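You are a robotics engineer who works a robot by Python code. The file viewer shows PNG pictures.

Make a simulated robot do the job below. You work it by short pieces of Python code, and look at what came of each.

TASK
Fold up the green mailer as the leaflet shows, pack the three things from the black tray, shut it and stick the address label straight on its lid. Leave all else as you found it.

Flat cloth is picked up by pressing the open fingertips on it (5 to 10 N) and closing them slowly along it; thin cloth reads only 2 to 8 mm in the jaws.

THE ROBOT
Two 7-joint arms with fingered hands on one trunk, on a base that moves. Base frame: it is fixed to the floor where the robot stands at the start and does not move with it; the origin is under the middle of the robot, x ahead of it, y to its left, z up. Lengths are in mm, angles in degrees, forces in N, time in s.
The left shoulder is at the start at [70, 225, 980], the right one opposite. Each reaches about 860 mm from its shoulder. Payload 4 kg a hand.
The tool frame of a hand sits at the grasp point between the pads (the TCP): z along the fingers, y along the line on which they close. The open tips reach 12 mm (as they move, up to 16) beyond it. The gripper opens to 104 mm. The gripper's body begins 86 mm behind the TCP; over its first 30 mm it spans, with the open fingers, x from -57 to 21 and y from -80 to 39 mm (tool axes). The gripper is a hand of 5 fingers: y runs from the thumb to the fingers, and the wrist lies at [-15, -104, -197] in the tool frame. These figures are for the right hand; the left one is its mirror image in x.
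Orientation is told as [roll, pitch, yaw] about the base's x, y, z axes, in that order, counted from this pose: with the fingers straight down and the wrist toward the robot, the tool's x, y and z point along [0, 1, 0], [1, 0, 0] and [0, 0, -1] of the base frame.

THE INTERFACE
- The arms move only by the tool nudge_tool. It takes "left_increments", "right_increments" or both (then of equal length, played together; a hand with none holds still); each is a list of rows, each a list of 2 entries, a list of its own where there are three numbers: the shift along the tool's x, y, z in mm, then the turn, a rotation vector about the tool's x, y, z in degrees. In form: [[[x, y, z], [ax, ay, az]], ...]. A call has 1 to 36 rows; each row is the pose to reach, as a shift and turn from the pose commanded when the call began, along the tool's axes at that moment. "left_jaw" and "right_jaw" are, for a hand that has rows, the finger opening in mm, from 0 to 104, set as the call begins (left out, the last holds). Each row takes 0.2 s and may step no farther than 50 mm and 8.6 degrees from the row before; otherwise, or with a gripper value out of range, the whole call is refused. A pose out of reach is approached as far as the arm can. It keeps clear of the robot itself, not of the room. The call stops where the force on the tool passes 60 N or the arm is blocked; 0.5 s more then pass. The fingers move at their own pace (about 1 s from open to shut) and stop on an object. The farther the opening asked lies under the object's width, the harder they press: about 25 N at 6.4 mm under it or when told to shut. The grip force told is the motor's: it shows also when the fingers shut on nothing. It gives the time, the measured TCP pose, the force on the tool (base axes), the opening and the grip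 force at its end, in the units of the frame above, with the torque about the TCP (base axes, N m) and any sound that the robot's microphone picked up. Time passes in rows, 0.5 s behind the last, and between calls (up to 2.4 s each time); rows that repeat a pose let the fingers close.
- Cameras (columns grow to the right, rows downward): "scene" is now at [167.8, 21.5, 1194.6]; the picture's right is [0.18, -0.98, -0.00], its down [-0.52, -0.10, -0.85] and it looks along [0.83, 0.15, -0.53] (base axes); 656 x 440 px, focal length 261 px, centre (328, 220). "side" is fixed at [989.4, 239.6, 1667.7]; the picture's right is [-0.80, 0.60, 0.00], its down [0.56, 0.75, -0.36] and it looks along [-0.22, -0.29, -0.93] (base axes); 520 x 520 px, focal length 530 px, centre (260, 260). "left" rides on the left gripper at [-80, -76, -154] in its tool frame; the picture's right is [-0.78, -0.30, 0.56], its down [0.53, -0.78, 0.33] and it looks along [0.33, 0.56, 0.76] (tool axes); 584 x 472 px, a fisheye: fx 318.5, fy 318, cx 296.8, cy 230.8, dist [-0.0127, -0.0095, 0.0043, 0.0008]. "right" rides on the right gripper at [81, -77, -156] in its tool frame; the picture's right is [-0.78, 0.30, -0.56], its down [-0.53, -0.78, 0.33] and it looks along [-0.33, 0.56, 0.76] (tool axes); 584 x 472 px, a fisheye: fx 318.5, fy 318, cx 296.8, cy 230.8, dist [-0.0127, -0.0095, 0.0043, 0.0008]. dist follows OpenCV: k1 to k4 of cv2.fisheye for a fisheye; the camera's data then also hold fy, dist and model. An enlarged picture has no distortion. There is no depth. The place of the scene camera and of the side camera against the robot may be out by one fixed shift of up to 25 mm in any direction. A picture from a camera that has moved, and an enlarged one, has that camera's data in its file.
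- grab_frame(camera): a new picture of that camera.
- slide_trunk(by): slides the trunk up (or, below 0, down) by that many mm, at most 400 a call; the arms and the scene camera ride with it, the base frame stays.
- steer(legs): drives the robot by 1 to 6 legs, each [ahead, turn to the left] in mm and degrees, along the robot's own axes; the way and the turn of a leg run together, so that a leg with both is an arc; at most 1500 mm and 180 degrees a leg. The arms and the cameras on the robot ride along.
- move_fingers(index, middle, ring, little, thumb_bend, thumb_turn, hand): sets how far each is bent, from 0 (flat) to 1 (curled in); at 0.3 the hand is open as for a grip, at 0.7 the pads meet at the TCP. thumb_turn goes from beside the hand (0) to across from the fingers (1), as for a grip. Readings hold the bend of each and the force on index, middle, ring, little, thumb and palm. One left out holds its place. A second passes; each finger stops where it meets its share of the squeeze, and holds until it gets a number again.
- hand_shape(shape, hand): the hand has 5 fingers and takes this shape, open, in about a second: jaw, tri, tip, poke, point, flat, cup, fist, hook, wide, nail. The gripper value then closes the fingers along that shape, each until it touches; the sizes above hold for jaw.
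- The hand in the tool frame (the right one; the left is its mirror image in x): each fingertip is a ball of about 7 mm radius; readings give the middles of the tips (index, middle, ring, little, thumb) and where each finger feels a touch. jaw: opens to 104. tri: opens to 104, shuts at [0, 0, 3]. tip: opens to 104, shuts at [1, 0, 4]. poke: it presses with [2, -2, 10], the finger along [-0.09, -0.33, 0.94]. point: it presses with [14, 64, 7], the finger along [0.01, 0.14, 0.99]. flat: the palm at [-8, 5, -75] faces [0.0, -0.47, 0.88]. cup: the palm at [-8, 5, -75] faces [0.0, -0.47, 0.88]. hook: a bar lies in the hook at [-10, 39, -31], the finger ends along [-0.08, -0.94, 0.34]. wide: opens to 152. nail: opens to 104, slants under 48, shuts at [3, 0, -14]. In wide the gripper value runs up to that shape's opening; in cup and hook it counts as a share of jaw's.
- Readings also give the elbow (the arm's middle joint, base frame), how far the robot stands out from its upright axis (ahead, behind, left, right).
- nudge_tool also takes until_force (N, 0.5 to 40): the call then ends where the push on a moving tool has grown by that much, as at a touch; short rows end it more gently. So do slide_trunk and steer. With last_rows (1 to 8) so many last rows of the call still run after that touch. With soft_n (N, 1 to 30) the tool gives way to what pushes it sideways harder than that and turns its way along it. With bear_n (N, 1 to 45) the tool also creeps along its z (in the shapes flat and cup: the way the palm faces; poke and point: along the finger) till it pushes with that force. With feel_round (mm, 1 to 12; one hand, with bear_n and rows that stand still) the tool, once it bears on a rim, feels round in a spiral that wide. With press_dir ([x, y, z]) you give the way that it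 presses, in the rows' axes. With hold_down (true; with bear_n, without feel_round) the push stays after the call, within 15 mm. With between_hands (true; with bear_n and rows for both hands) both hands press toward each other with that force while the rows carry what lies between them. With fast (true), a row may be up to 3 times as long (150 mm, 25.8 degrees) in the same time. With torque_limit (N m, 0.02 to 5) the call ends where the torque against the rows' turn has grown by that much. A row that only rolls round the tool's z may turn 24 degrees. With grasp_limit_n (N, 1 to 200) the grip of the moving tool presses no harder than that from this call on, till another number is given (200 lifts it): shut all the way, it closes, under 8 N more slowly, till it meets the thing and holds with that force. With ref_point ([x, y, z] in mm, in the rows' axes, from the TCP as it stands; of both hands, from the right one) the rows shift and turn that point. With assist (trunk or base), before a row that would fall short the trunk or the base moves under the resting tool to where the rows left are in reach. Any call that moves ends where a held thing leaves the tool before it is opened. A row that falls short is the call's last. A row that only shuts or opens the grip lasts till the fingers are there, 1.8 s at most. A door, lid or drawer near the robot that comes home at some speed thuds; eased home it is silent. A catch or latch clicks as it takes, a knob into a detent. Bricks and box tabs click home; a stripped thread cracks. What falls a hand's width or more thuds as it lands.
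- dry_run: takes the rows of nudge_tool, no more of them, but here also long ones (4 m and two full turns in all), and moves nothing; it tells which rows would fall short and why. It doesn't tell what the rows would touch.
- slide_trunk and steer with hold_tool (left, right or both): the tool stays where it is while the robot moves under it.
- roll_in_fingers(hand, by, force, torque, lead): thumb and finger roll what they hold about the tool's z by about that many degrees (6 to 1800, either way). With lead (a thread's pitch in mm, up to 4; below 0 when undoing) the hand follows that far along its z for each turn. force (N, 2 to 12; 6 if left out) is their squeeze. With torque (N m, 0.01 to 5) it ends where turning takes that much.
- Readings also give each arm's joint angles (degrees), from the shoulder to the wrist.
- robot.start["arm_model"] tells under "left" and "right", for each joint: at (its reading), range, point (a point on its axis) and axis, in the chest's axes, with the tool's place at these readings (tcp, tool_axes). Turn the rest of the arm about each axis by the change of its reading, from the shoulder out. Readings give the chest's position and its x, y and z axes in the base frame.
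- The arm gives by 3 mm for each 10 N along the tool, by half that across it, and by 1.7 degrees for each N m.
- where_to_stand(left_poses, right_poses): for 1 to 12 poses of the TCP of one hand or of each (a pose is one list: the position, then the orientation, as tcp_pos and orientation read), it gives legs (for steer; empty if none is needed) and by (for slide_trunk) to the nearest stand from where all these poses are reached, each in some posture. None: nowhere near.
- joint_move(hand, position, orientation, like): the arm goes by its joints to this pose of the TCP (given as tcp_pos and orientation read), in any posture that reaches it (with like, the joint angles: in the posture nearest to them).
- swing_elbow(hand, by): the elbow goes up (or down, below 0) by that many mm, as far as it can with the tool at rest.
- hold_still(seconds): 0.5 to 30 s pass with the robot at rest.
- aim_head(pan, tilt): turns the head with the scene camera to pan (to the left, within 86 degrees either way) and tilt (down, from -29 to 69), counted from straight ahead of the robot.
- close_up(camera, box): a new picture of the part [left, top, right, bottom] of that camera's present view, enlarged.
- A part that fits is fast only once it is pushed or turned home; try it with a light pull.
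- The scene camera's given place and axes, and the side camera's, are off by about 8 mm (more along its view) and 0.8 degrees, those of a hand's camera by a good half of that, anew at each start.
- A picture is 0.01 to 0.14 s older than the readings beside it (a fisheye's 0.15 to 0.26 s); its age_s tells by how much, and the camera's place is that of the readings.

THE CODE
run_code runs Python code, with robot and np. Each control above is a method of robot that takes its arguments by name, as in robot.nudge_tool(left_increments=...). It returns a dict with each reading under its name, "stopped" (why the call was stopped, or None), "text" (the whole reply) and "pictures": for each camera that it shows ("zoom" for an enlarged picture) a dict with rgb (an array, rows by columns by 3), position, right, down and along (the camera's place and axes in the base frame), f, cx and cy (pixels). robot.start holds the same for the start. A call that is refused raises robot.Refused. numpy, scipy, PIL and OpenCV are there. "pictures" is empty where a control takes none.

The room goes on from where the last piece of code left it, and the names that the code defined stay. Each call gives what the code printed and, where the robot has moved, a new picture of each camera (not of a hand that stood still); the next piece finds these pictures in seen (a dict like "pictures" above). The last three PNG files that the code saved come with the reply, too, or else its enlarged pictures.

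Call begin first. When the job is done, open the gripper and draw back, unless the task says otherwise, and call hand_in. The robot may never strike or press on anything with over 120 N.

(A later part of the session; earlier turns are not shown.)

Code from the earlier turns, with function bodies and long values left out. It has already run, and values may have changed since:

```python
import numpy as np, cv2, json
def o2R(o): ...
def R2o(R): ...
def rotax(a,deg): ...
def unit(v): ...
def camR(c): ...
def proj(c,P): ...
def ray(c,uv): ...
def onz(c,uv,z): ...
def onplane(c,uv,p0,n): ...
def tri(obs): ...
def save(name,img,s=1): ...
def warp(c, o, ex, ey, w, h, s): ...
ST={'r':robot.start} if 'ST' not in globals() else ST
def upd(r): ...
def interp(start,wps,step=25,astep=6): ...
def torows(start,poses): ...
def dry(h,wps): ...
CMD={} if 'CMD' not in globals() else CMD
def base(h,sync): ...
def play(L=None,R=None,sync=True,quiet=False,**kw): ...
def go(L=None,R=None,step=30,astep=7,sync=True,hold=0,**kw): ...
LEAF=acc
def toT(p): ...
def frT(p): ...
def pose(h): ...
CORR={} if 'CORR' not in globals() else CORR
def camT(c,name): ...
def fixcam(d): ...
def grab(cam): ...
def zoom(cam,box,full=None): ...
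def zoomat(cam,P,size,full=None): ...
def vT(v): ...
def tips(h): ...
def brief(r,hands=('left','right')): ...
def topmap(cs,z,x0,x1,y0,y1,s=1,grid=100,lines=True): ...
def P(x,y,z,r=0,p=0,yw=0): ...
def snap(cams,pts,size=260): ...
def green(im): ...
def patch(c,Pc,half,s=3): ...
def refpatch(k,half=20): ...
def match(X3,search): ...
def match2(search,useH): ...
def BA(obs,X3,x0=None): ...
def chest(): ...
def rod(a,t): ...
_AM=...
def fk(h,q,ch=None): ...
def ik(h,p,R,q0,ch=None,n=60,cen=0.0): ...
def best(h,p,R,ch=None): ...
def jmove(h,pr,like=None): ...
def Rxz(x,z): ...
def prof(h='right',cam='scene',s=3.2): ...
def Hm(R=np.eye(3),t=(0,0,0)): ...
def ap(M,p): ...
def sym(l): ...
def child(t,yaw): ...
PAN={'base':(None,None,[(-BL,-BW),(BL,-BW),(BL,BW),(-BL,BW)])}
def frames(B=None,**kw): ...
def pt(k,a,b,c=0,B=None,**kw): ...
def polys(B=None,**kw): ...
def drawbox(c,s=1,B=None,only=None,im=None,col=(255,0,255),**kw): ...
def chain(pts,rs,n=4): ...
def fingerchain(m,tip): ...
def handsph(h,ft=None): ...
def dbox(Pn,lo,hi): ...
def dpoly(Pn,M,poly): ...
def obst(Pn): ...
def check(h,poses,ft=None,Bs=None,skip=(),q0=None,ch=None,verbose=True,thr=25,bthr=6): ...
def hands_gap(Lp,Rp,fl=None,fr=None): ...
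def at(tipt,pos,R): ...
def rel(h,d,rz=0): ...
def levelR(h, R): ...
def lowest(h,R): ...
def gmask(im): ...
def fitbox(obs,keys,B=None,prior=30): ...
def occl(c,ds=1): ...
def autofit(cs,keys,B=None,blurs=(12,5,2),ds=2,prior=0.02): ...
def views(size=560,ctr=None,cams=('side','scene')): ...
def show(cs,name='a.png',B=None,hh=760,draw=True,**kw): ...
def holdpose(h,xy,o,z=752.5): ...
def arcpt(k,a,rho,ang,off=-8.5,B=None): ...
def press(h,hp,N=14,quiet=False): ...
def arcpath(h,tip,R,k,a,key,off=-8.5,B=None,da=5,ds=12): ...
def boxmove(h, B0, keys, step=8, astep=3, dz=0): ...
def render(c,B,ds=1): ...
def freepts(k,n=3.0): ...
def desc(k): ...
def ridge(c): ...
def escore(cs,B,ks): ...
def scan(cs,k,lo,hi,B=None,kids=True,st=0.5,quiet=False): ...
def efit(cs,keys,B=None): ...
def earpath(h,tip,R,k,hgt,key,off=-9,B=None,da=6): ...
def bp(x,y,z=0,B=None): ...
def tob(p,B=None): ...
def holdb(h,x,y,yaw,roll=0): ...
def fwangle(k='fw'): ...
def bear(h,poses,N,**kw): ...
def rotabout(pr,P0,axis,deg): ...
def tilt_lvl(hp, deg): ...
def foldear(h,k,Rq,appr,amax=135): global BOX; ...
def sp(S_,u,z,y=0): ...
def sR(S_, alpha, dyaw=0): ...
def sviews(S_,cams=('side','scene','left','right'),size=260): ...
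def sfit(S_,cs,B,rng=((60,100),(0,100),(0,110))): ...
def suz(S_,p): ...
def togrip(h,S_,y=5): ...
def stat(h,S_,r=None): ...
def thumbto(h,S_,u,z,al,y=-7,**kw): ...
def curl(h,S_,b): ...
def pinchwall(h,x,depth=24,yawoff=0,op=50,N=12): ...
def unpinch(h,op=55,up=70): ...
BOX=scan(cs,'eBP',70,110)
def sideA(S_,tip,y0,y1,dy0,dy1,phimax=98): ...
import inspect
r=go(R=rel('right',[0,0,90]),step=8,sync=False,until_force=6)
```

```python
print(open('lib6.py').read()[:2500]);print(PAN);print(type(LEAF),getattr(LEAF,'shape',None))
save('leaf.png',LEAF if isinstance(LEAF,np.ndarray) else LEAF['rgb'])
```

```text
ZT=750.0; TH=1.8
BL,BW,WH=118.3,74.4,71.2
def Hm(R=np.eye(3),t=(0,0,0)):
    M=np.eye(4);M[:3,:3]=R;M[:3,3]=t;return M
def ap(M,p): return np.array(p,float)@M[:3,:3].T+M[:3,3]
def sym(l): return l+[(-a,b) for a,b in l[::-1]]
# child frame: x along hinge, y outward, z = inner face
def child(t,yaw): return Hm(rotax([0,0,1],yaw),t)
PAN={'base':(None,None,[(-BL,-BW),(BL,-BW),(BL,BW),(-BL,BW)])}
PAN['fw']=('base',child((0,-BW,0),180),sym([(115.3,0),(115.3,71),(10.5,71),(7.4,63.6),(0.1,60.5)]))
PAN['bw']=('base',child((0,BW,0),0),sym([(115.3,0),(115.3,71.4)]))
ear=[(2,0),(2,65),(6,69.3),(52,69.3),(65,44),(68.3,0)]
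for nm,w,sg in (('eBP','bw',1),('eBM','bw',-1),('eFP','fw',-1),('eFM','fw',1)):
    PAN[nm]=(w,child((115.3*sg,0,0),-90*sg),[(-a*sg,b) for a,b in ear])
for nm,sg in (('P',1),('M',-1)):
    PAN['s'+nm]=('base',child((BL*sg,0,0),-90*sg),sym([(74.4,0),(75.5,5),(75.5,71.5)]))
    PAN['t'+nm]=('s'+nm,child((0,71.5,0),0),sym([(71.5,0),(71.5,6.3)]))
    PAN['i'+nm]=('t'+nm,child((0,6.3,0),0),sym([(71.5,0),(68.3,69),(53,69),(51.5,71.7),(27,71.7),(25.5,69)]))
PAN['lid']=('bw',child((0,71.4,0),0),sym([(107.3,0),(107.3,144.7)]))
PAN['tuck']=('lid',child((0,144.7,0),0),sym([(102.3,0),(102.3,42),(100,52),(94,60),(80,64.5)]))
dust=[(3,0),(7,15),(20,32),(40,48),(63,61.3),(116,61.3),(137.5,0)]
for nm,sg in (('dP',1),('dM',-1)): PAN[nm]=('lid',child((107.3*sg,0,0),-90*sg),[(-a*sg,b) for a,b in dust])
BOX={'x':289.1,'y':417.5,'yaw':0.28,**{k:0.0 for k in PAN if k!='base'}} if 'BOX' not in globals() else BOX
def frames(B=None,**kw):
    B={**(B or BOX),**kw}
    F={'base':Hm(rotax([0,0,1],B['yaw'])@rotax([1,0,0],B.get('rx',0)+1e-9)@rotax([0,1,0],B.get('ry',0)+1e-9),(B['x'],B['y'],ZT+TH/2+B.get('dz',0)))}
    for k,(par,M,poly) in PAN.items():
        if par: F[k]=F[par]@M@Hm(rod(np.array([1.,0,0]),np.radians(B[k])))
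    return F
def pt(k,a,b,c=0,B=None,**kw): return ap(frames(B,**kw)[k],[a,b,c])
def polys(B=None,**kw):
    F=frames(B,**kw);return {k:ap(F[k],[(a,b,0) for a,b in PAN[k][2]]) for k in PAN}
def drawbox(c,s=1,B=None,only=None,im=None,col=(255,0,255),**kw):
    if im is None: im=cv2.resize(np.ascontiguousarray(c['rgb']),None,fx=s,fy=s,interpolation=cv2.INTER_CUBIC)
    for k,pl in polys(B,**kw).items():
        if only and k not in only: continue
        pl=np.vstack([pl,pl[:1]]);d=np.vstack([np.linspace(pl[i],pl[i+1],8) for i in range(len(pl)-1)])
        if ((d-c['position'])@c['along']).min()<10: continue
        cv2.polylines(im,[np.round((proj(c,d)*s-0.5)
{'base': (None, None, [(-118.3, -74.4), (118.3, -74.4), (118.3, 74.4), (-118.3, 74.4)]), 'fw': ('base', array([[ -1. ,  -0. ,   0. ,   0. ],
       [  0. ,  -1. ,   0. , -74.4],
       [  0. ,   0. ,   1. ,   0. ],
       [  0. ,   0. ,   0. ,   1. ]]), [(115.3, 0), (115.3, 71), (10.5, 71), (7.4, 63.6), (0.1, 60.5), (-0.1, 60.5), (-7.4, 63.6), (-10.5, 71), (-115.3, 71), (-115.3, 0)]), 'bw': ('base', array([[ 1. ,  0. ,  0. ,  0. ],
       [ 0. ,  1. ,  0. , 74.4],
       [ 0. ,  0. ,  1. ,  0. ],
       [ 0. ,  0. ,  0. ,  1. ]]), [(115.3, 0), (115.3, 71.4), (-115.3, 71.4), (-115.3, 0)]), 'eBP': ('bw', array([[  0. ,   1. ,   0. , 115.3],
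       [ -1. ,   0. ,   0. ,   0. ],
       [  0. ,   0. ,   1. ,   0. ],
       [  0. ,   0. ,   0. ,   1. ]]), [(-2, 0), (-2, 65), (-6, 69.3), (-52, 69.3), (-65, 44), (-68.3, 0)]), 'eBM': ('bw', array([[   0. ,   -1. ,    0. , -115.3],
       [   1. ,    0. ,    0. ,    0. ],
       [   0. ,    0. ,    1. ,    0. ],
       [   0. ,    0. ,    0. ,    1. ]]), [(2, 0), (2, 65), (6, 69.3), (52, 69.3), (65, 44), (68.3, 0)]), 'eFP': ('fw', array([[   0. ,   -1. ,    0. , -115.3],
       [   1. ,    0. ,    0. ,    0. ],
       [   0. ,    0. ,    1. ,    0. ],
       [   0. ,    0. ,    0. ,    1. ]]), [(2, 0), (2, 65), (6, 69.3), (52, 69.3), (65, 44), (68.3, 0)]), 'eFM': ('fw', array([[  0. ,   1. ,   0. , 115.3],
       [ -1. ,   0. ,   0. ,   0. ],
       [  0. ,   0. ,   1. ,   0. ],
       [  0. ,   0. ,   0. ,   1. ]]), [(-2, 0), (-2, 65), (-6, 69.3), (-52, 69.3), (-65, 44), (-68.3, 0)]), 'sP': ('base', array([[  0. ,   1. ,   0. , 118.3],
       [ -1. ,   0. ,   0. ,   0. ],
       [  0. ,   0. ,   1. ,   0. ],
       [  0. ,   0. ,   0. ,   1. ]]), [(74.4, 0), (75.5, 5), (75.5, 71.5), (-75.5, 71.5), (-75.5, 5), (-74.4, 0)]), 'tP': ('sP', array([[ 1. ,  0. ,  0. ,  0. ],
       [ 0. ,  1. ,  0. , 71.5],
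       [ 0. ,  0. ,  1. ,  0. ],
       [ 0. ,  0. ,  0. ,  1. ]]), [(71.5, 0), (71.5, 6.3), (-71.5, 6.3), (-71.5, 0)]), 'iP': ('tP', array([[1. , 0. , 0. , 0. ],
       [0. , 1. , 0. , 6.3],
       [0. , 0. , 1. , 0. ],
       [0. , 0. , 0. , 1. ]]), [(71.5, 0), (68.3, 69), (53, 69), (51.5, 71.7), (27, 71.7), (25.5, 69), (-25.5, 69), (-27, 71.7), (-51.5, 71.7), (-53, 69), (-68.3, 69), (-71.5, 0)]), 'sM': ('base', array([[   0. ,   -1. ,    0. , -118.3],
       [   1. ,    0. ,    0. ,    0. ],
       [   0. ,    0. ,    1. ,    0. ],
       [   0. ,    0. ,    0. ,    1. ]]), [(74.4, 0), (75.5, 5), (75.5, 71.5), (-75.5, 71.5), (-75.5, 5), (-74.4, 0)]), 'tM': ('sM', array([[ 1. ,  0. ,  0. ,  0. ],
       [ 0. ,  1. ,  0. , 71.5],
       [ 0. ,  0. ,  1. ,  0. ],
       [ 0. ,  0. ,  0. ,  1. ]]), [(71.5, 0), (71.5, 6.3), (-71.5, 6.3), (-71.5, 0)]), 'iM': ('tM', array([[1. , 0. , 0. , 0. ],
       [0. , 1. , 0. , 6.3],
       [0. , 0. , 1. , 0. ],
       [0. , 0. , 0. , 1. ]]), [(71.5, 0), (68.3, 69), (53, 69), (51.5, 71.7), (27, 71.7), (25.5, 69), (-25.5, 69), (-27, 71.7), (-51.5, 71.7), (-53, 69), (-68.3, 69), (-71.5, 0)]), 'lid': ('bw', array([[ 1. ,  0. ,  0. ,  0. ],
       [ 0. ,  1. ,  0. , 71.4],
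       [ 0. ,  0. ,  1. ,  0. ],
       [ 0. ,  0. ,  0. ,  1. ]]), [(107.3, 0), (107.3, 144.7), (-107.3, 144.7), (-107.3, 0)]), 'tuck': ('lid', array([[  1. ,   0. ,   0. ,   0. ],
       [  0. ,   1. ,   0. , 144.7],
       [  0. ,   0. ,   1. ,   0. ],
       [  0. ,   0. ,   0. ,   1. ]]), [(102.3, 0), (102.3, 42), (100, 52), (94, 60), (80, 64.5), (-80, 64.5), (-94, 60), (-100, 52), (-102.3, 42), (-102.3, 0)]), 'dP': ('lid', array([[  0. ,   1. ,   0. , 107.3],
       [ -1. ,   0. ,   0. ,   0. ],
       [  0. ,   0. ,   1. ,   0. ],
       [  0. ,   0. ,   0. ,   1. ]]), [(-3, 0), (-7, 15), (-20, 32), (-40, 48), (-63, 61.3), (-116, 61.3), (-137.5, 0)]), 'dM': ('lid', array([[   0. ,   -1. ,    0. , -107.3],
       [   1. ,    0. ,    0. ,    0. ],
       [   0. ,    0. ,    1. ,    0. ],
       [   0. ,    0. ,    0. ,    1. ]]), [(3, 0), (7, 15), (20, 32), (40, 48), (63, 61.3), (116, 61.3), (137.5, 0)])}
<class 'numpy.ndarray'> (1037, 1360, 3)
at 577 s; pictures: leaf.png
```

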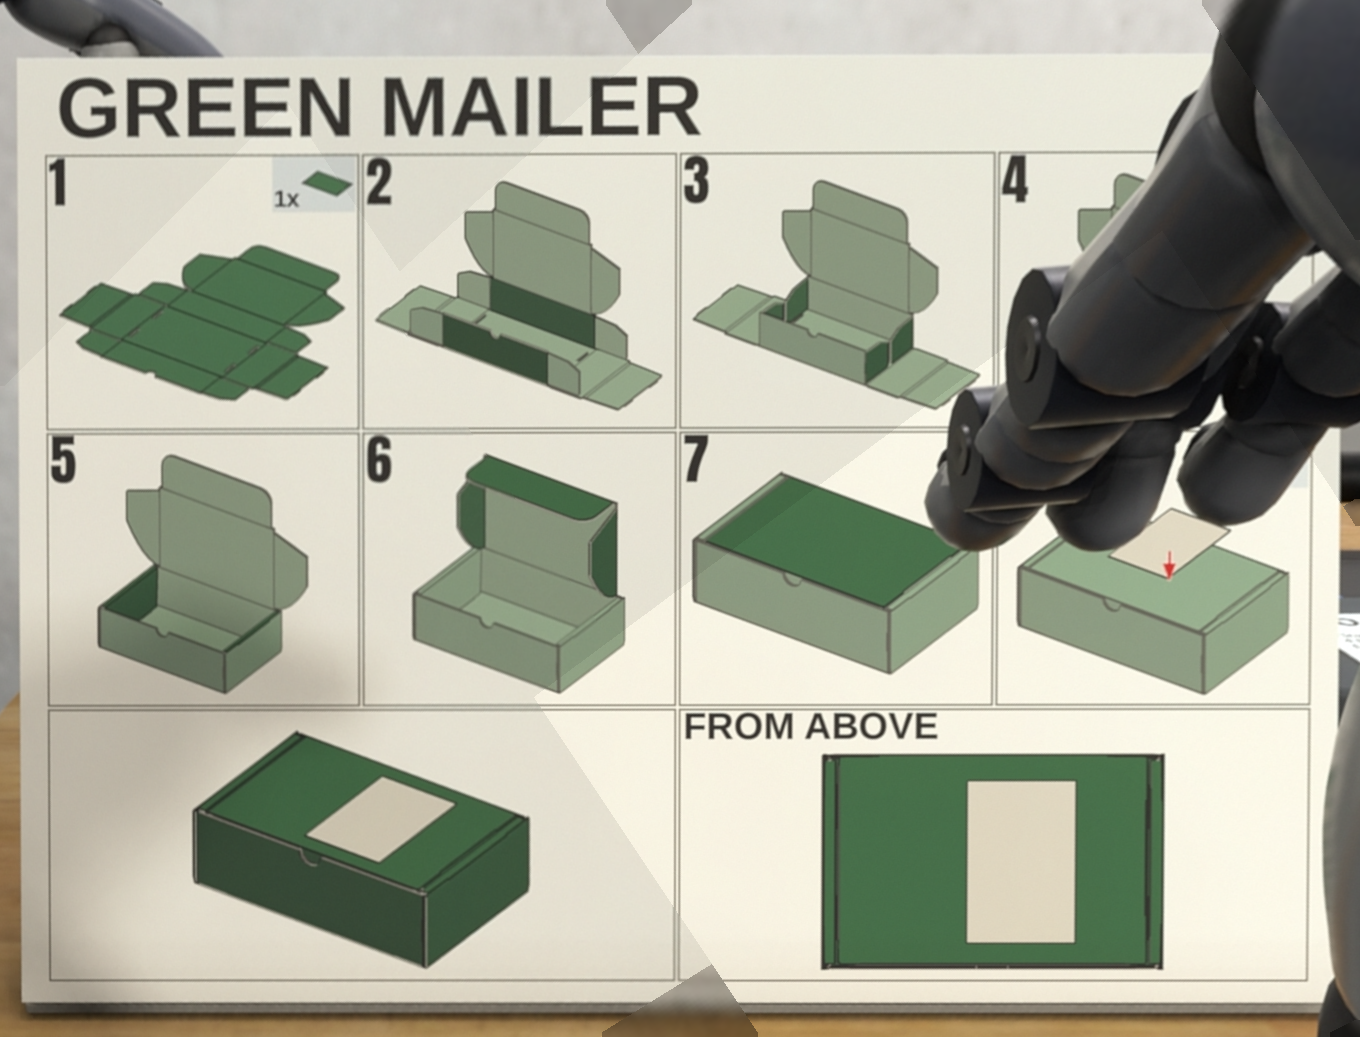

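```python
p,R=pose('right')
pathR=interp((p,R),[(p+[-20,-60,40],R),(np.array([-30,400,930.]),o2R([0,0,20]))],25)
check('right',pathR)
pl,Rl=CMD['left']
pathL=interp((pl,Rl),[(pl+[0,0,25],Rl),(pl+[-12,5,120],Rl),(np.array([20,720,930.]),o2R([0,0,-60]))],12)
check('left',pathL)
print(hands_gap([pathL[0]],pathR),hands_gap(pathL,[pathR[-1]]))
print('\n'.join(l for l in ST['r']['text'].split('\n') if not l.startswith(('left','right'))))
print({k:np.round(v,2) for k,v in CORR.items()})
q=ST['r']['right_joint angles'];pts=fk('right',q)[2];print(pts, np.linalg.norm(pts[1]-pts[3]),np.linalg.norm(pts[3]-pts[5]),_AM['right'][5])
```

```text
right rows 9 min joint margin 5 at 8 [44, 63, -70, 139, 30, -69, 58] ik err 0.0 at 0
  
left rows 22 min joint margin 26 at 21 [45, 56, -59, 118, 70, -56, -7] ik err 0.0 at 21
  table-index 13@0; table-middle 14@0; table-ring 17@0; table-thumb 14@0
(96, 0, 'palm', 'middle') (202, 10, 'middle', 'index')
time_s: 576.8
trunk travel left (down, up): [-745.0, 195.0]
robot x, y, heading: [186.4, 517.7, -33.0]
stands out: [647.0, 270.0, 363.0, 446.0]
chest position: [182.0, 519.6, 1249.7]
chest axes: [[0.8399, -0.5428, 0.0027], [0.5428, 0.8399, 0.0003], [-0.0024, 0.0012, 1.0]]
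head pan, tilt: [0.0, 52.0]
{'left': array([ -0.4,  -0.8, -15.4,  -0.2,   0.2,   0.1]), 'right': array([-2.1,  2.2,  2.8,  0. ,  0.3,  0.4]), 'scene': array([ 2.3, -0.6, -5.2, -0.5, -0.1, -0.3, -6.2, 14.4, -3.5]), 'side': array([ 3.3,  8.8, -3. , -0.4, -0.1, -0.1])}
[[-356.3  412.5 1249.9]
 [-355.7  342.5 1249.9]
 [-268.6  295.7 1254.8]
 [ -57.1  200.7 1255.3]
 [ -24.8  278.3 1198.9]
 [   3.   453.  1084.4]
 [  20.1  474.1 1036.6]] 330.61755417987536 310.6347276445397 [[ -66.  170.]
 [ -23.  147.]
 [-147.  147.]
 [   2.  144.]
 [-164.  164.]
 [-115.  115.]
 [-172.  172.]]
at 577 s; pictures: none, as the robot has not moved
```

```python
pathR=interp((p,R),[(p+[-10,-60,40],R),(np.array([20,380,930.]),o2R([0,0,35]))],25)
check('right',pathR)
play(R=pathR,quiet=True)
play(L=pathL[:4],sync=False,quiet=True);play(L=pathL[4:],sync=False,until_force=8)
upd(robot.hand_shape(shape='jaw',hand='right'))
cs=views(420,bp(0,20,90));BOX=autofit(cs,['x','y','yaw','lid','tuck']);show(cs,'a.png')
sc=grab('scene');z=zoomat('scene',[1000,400,750],1000)
save('b.png',topmap([sc,z,grab('side')],750,0,1550,-50,850,s=0.8))
```

```text
right rows 7 min joint margin 18 at 6 [50, 65, -70, 126, 49, -53, 31] ik err 0.0 at 0
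  dP-little -7@3; dP-middle 5@5; dP-ring -4@4
t=588.9 stop=None
 l p=[ 18.1 719.6 916. ] o=[ -0.   -0.2 -60. ] F=[0.1 0.2 1.4] T=[0.0, 0.0, 0.01] w=83.4 g=0.0 ff=[0.0, 0.0, 0.1, 0.0, 0.0, 0.0] q=[30, 50, -42, 118, 65, -65, -12] el=[-234, 1038, 1064]
{'x': 119.3, 'y': 610.7, 'yaw': -128.7, 'lid': -0.3, 'tuck': -1.3} cost 242
at 590 s; pictures: scene, right, left, side, a.png, b.png
```

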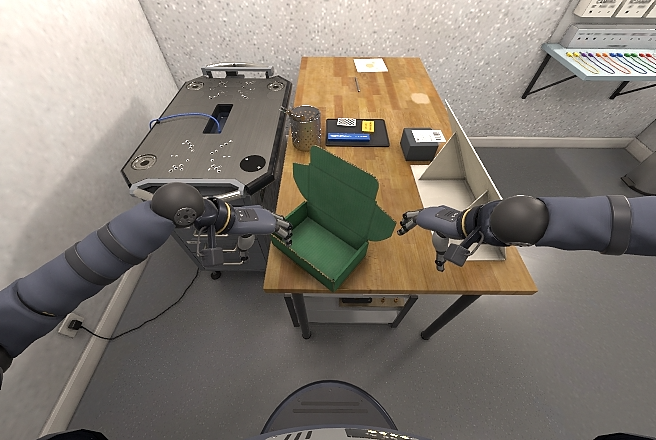

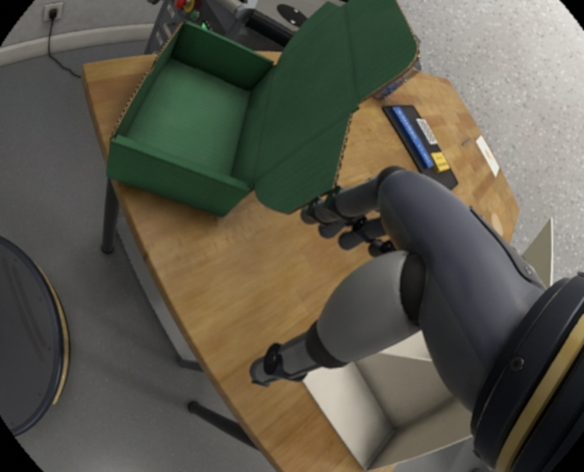

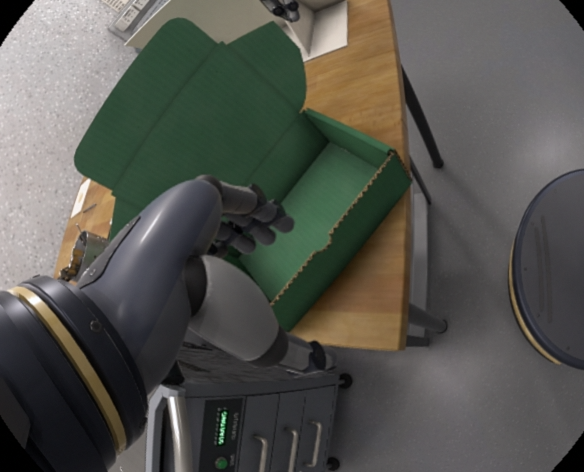

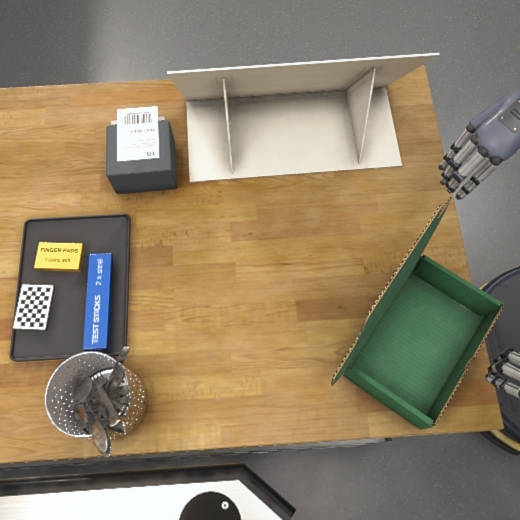

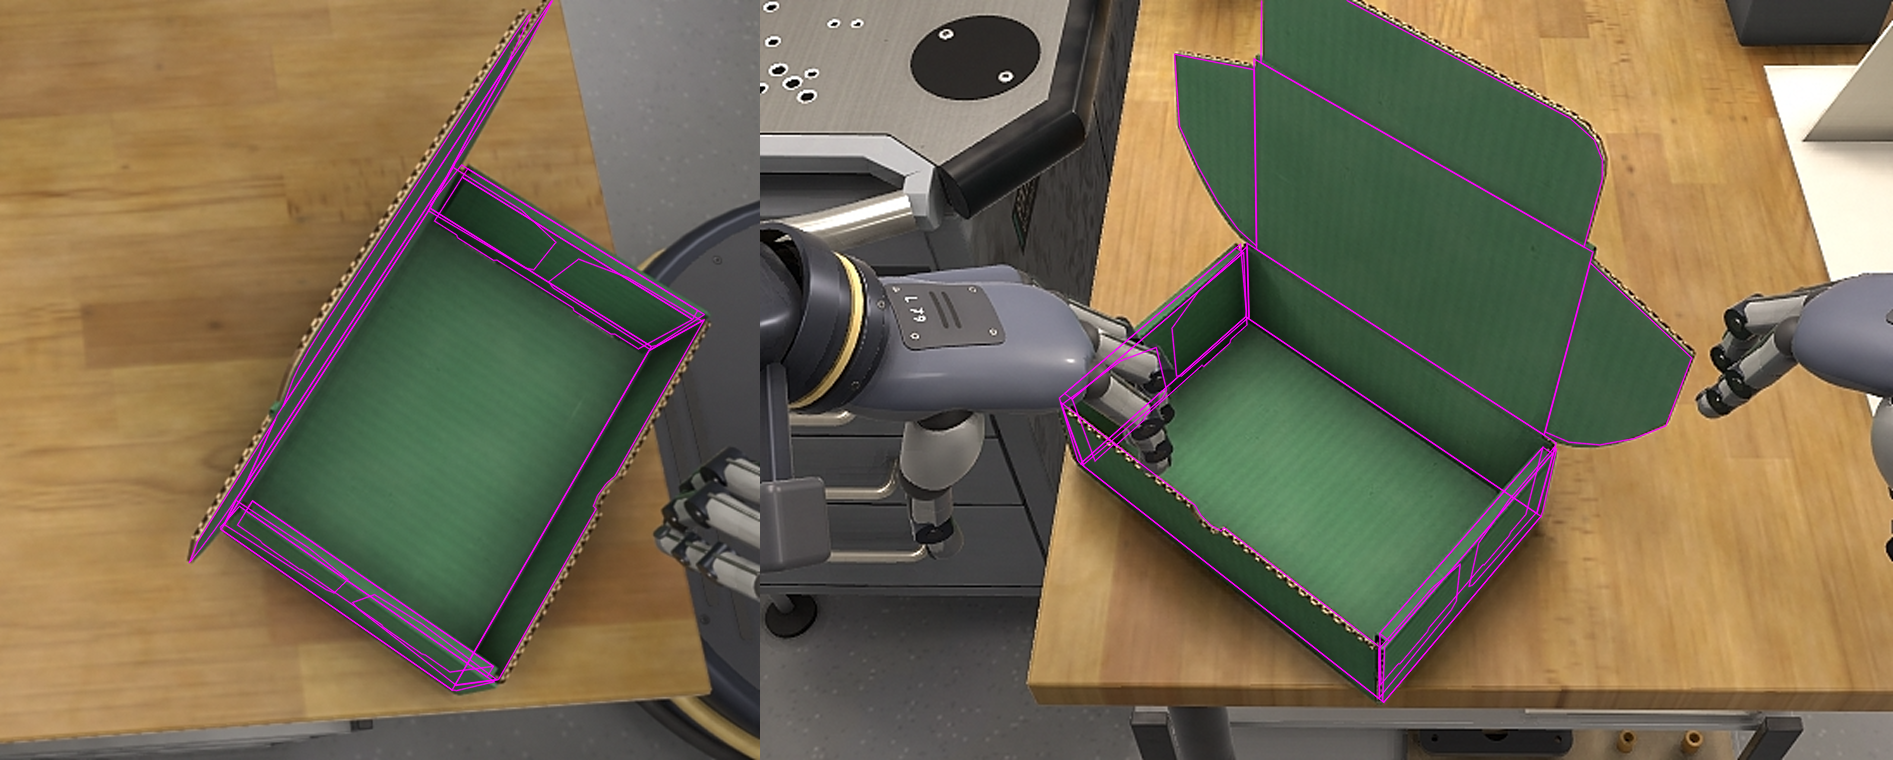

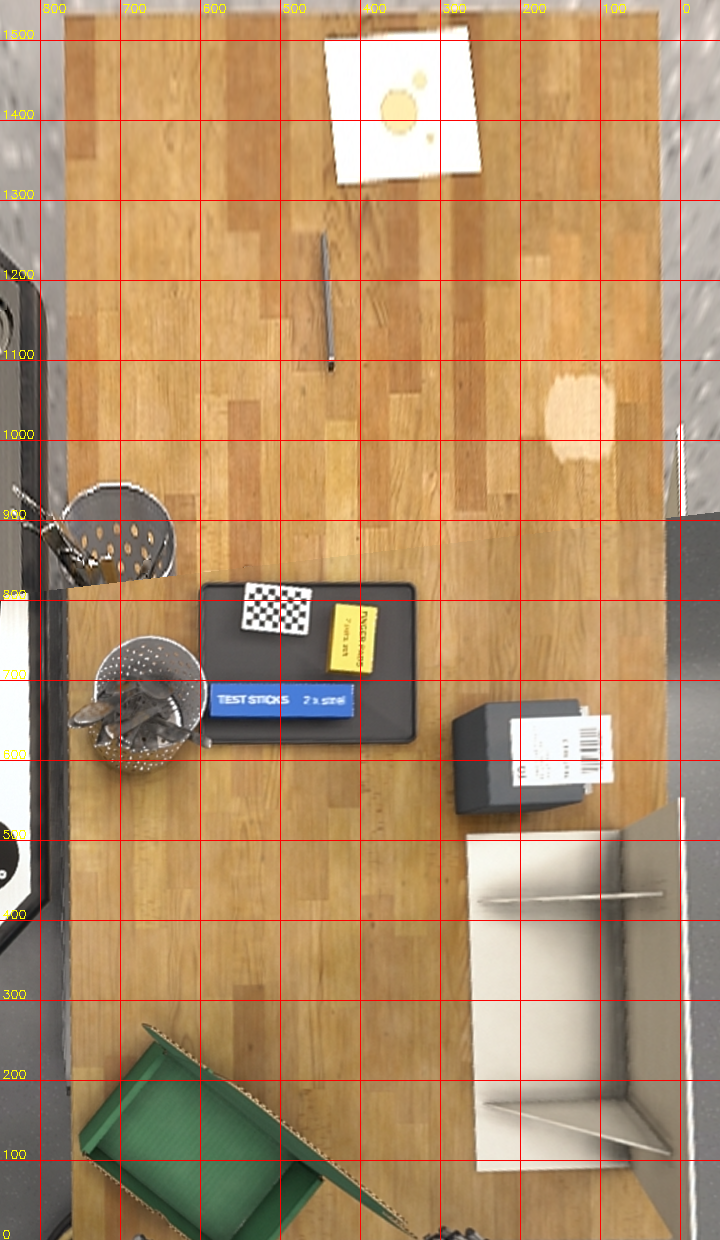

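```python
r=upd(robot.aim_head(pan=-45,tilt=38));c1=grab('scene')
r=upd(robot.aim_head(pan=-85,tilt=45));c2=grab('scene')
r=upd(robot.aim_head(pan=-25,tilt=22));c3=grab('scene')
save('a.png',np.vstack([np.hstack([c1['rgb'],c2['rgb']]),np.hstack([c3['rgb'],c3['rgb']*0])]),1.3)
save('b.png',topmap([c2,c1],0,-1200,1800,-2200,900,s=0.3,grid=200))
r=upd(robot.aim_head(pan=0,tilt=52))
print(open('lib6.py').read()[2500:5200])
```

```text
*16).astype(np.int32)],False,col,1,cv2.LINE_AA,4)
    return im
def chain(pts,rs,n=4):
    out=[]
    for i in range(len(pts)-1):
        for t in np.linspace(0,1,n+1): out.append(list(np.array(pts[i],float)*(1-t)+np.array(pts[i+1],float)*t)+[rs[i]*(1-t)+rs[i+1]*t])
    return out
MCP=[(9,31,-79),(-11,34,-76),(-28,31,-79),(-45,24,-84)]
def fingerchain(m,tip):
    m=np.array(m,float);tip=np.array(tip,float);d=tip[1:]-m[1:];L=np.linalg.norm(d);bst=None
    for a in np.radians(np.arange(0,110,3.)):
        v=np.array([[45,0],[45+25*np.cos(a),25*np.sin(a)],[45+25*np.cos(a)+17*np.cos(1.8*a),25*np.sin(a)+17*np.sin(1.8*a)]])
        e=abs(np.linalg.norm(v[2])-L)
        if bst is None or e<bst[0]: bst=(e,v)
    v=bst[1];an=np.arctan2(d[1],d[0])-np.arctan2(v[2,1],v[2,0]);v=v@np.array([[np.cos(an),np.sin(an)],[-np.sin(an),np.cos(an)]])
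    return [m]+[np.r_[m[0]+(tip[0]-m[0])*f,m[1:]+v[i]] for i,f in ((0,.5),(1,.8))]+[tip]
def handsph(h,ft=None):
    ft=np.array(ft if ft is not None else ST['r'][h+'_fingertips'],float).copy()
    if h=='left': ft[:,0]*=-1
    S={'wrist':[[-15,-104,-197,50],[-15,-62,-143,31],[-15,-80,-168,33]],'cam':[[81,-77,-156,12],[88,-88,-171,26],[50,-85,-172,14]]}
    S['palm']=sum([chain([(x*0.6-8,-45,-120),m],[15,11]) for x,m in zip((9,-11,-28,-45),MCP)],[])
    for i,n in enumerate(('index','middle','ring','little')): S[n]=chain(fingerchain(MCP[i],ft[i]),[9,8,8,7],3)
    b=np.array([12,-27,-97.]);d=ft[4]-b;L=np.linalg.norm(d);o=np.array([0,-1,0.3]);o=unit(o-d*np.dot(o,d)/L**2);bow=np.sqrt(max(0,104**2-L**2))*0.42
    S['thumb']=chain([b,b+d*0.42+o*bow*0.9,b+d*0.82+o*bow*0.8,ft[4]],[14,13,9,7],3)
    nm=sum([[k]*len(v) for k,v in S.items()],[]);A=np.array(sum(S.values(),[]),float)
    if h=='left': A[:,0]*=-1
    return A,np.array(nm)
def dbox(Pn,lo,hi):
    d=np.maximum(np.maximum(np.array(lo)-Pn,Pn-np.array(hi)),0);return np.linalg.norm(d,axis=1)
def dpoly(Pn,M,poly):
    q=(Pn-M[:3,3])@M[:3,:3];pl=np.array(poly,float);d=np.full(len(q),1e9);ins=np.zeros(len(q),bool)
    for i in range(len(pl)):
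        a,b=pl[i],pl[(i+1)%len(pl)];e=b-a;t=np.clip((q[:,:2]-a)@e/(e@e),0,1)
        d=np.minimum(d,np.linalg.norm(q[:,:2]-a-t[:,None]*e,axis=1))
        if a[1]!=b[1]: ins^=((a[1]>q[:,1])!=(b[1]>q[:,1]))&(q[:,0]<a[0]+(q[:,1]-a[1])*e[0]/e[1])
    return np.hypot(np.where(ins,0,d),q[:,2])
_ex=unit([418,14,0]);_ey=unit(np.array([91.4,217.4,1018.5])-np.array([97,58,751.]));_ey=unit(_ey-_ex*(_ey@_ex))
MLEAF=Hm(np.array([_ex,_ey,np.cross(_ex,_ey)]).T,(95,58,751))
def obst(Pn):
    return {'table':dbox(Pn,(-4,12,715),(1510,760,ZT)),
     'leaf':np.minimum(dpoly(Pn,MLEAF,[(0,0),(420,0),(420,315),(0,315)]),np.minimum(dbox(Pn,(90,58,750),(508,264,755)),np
at 598 s; pictures: scene, right, side, a.png, b.png
```

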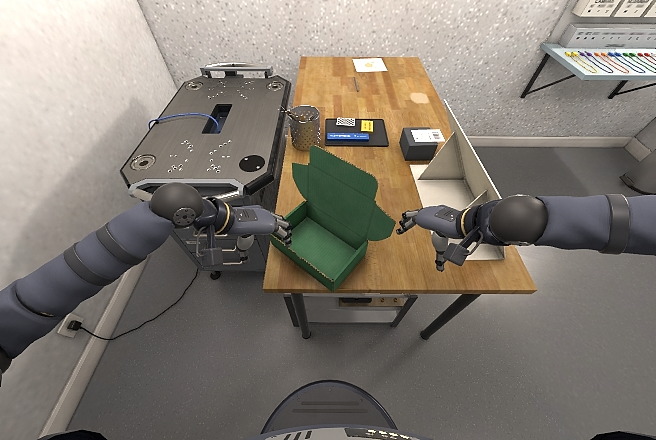

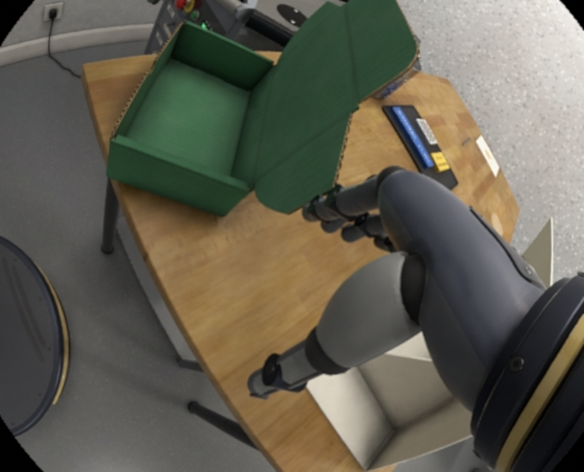

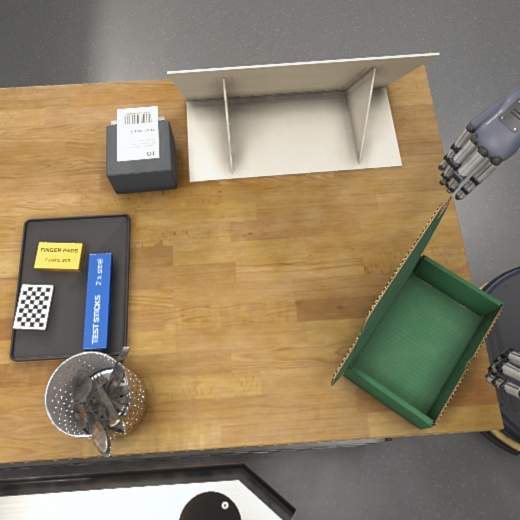

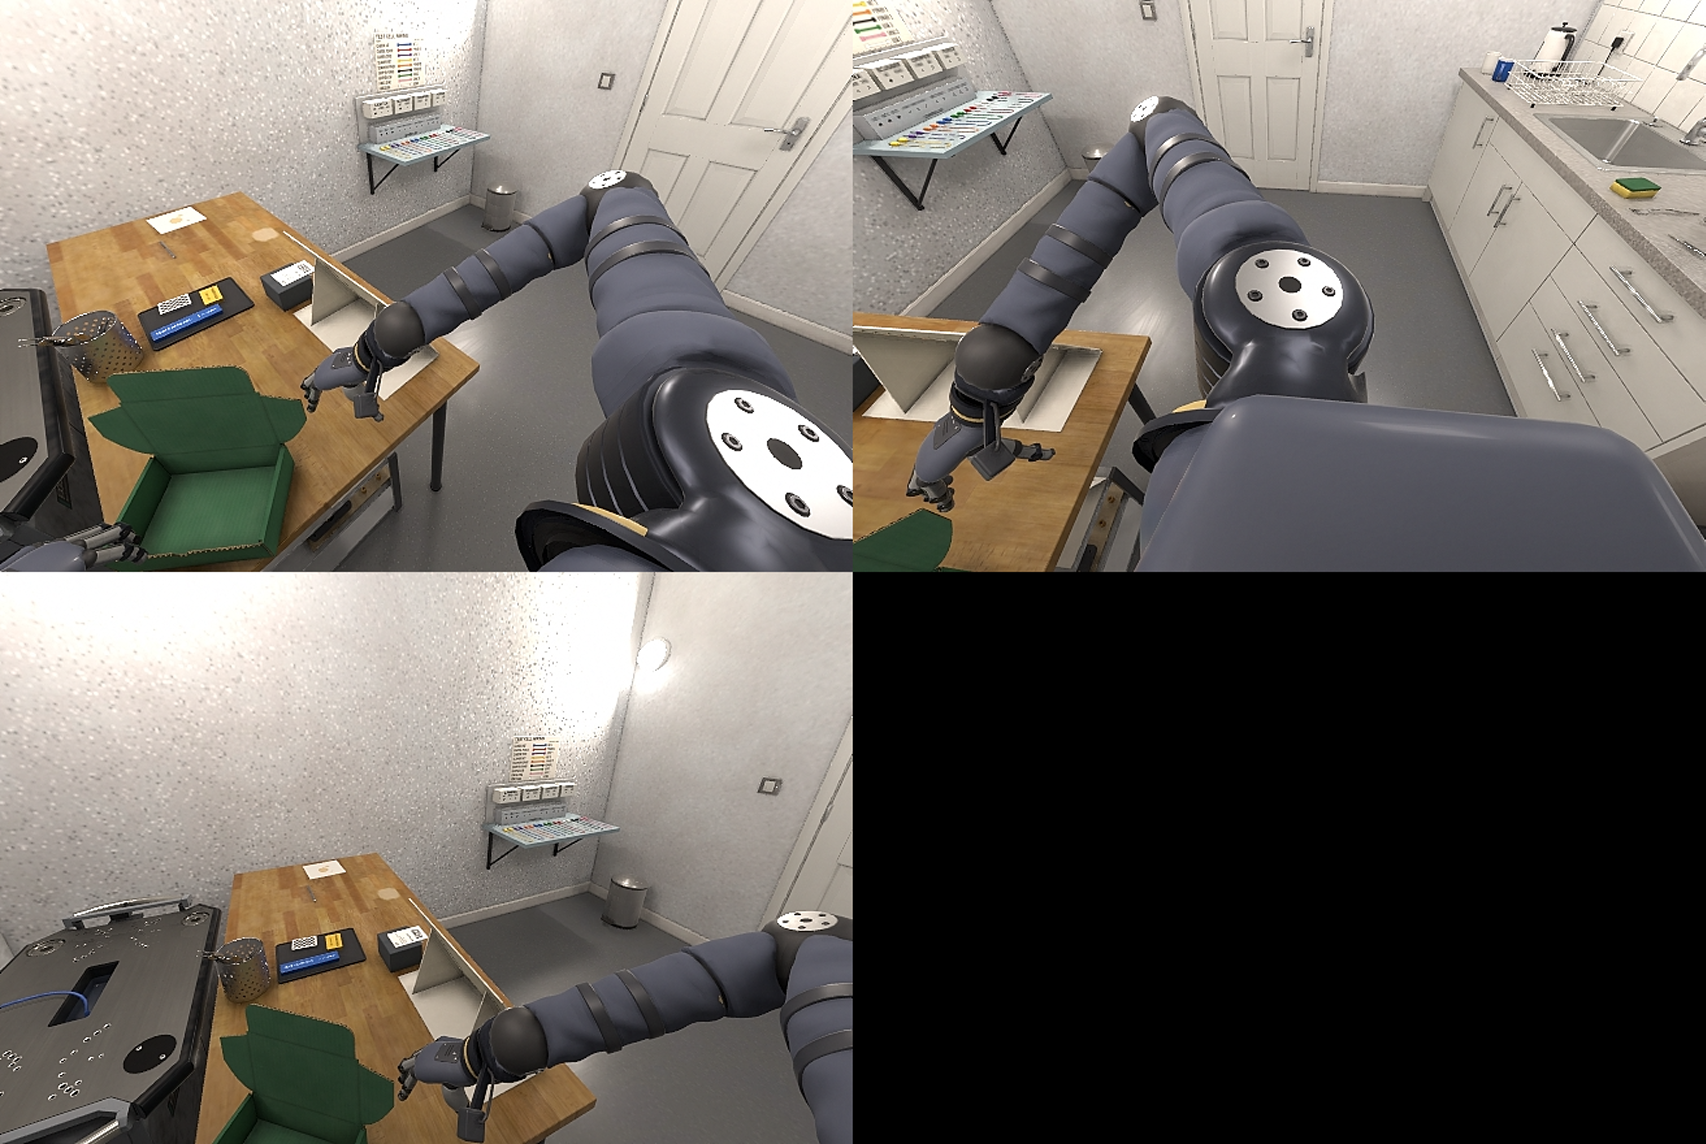

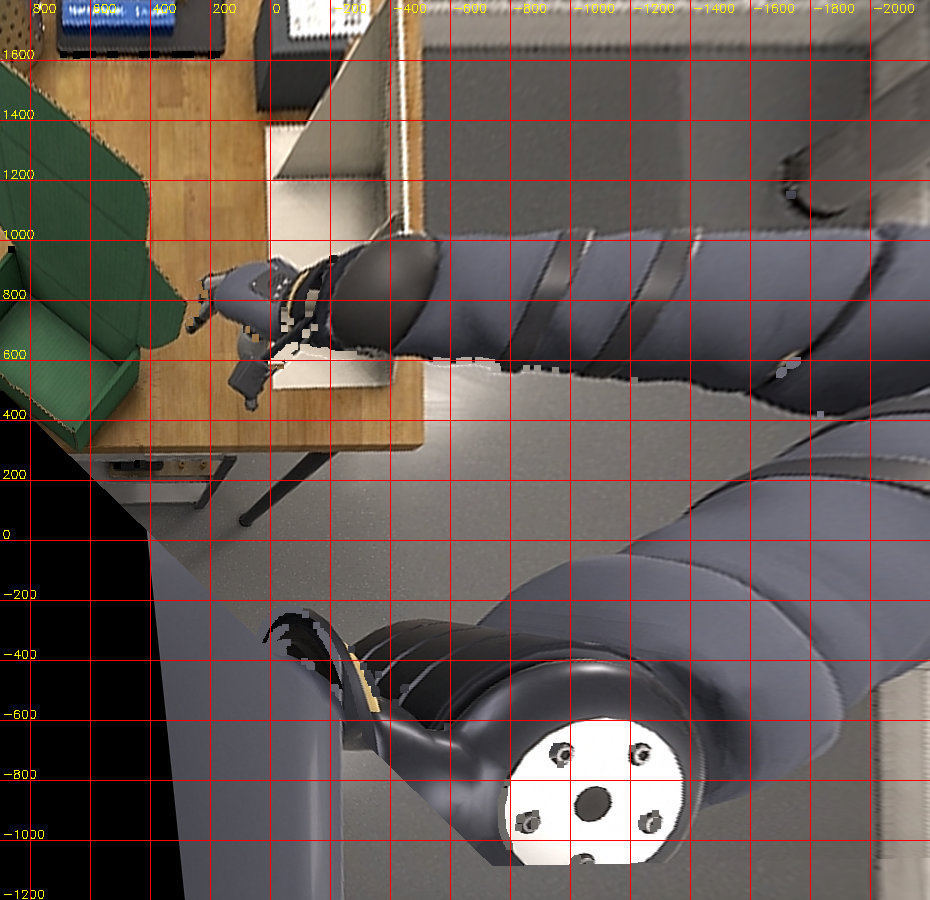

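```python
for uv in [(1425,200),(1515,415)]: print('cab floor',onz(c2,((uv[0]-853)/1.3,uv[1]/1.3),0))
for uv in [(1460,75),(1706,300)]: print('counter',onz(c2,((uv[0]-853)/1.3,uv[1]/1.3),900))
# shelf corners: wall end near, front near, front far
pw=onplane(c3,(489/1.3,(826-572)/1.3),[1640,0,0],[1,0,0]);print(pw)
for uv in [(520,843),(619,828)]: print('shelf',onz(c3,(uv[0]/1.3,(uv[1]-572)/1.3),pw[2]))
def jawft(h,w):
    o=np.array([[6,59,3],[-11,59,4],[-28,60,0],[-43,57,-19],[0,-60,2]],float);s=np.array([[6,7,4],[-11,7,4],[-27,8,0],[-42,10,-12],[0,-8,3]],float)
    f=s+(o-s)*w/104
    if h=='left': f[:,0]*=-1
    return f
Rg=sR('P',0);g=sp('P',3.5,42,5)
path=interp(pose('right'),[(np.array([-40,440,925.]),Rg),(g+[0,0,110],Rg),(g,Rg)],15)
check('right',path,ft=jawft('right',50),bthr=10)
for yaw in (51,70,90):
  for pos in ([-20,450,950],[-60,450,950],[0,430,800],[60,430,800],[-100,470,1000]):
    q,e,m,pts=best('right',pos,o2R([0,0,yaw]));print(yaw,pos,q.round(),round(e,1),round(m),pts[3].round())
```

```text
cab floor [-1284.9 -1998.4     0. ]
cab floor [-1330.6  -253.2     0. ]
counter [-1180.1 -1848.2   900. ]
counter [-1237.9  -101.8   900. ]
[1640.  -824.6  784.1]
shelf [1266.5 -797.5  784.1]
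shelf [ 1238.4 -1633.1   784.1]
right rows 23 min joint margin 10 at 5 [50, 62, -74, 134, 49, -54, 24] ik err 0.0 at 14
  
51 [-20, 450, 950] [ 39.  54. -54. 132.  53. -66.  17.] 0.0 12 [-213.   86. 1095.]
51 [-60, 450, 950] [ 36.  58. -55. 140.  49. -66.  22.] 0.0 4 [-230.   75. 1100.]
51 [0, 430, 800] [ 14.  45. -44. 112.  45. -53.  -5.] 0.0 32 [-276.  122. 1015.]
51 [60, 430, 800] [ 26.  42. -50. 101.  52. -51.  -9.] 0.0 43 [-227.  135. 1025.]
51 [-100, 470, 1000] [ 52.  58. -65. 144.  51. -72.  36.] 54.9 0 [-194.   76. 1136.]
70 [-20, 450, 950] [ 42.  55. -55. 126.  71. -63.  -9.] 0.0 18 [-204.   86. 1104.]
70 [-60, 450, 950] [ 45.  60. -63. 134.  68. -58.  -3.] 0.0 10 [-216.   67. 1129.]
70 [0, 430, 800] [ 22.  46. -49. 106.  65. -53. -31.] 0.0 38 [-248.  116. 1032.]
70 [60, 430, 800] [ 30.  41. -50.  94.  70. -55. -38.] 0.0 50 [-209.  141. 1030.]
70 [-100, 470, 1000] [-52. 135.  33. 144.  52. -20.  46.] 0.0 0 [-150.  122. 1386.]
90 [-20, 450, 950] [ 70.  57. -85. 119. -85.  53. 145.] 0.0 25 [-164.   81. 1181.]
90 [-60, 450, 950] [ 60.  60. -76. 127. -92.  56. 150.] 0.0 17 [-189.   70. 1159.]
90 [0, 430, 800] [ 51.  50. -84.  99. -88.  44. 126.] 0.0 45 [-172.  104. 1108.]
90 [60, 430, 800] [ 57.  44. -86.  86. -79.  47. 117.] 0.0 55 [-139.  131. 1111.]
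90 [-100, 470, 1000] [ 44.  53. -51. 137. -97.  73. 162.] 0.0 7 [-195.   89. 1108.]
at 598 s; pictures: none, as the robot has not moved
```

```python
def safe(h,path,allow=(),lim=0,**kw):
    o=check(h,path,**kw);bad={k:v for k,v in o.items() if v[0]<(lim if k[0] in PAN else 8) and k[0] not in allow and k not in allow}
    if bad: raise RuntimeError('clearance %s'%bad)
pL=interp(pose('left'),[(np.array([-20,860,950.]),o2R([0,0,-30]))],25)
safe('left',pL);play(L=pL,quiet=True)
Rg=sR('P',0);g=sp('P',4.5,42,10)
path=interp(pose('right'),[(np.array([-20,440,915.]),Rg),(g+[0,0,100],Rg)],20);p2=interp(path[-1],[(g,Rg)],10)
safe('right',path+p2,ft=jawft('right',50),bthr=10)
play(R=[pose('right')]*3+path,right_jaw=50,quiet=True);r=play(R=p2,sync=False,until_force=5);stat('right','P')
cs=views(300,sp('P',10,70),('scene','side'))
```

```text
left rows 6 min joint margin 13 at 5 [15, 85, -35, 131, 61, -43, 21] ik err 0.0 at 5
  
right rows 20 min joint margin 15 at 3 [56, 60, -80, 129, 50, -50, 24] ik err 0.0 at 0
  
t=611.6 stop=None
 r p=[ 52.9 517.1 794.3] o=[ 0.2 -0.1 51.1] F=[-0.4  0.4 -0.4] T=[0.0, 0.01, -0.01] w=49.9 g=0.1 ff=[0.0, 0.0, 0.0, 0.1, 0.1, 0.1] q=[74, 33, -118, 99, 34, -27, 52] el=[-77, 180, 1160]
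  bend [0.51, 0.51, 0.5, 0.51, 0.51, 1.0] ff [0.0, 0.0, 0.0, 0.1, 0.1, 0.1] F [-0.4  0.4 -0.4] uzy [[36.0, 39.0, 1.0], [36.0, 40.0, 18.0], [37.0, 43.0, 34.0], [-29.0, 40.0, 6.0]] []
at 612 s; pictures: scene, right, left, side, 912_zoom.png, 914_zoom.png
```

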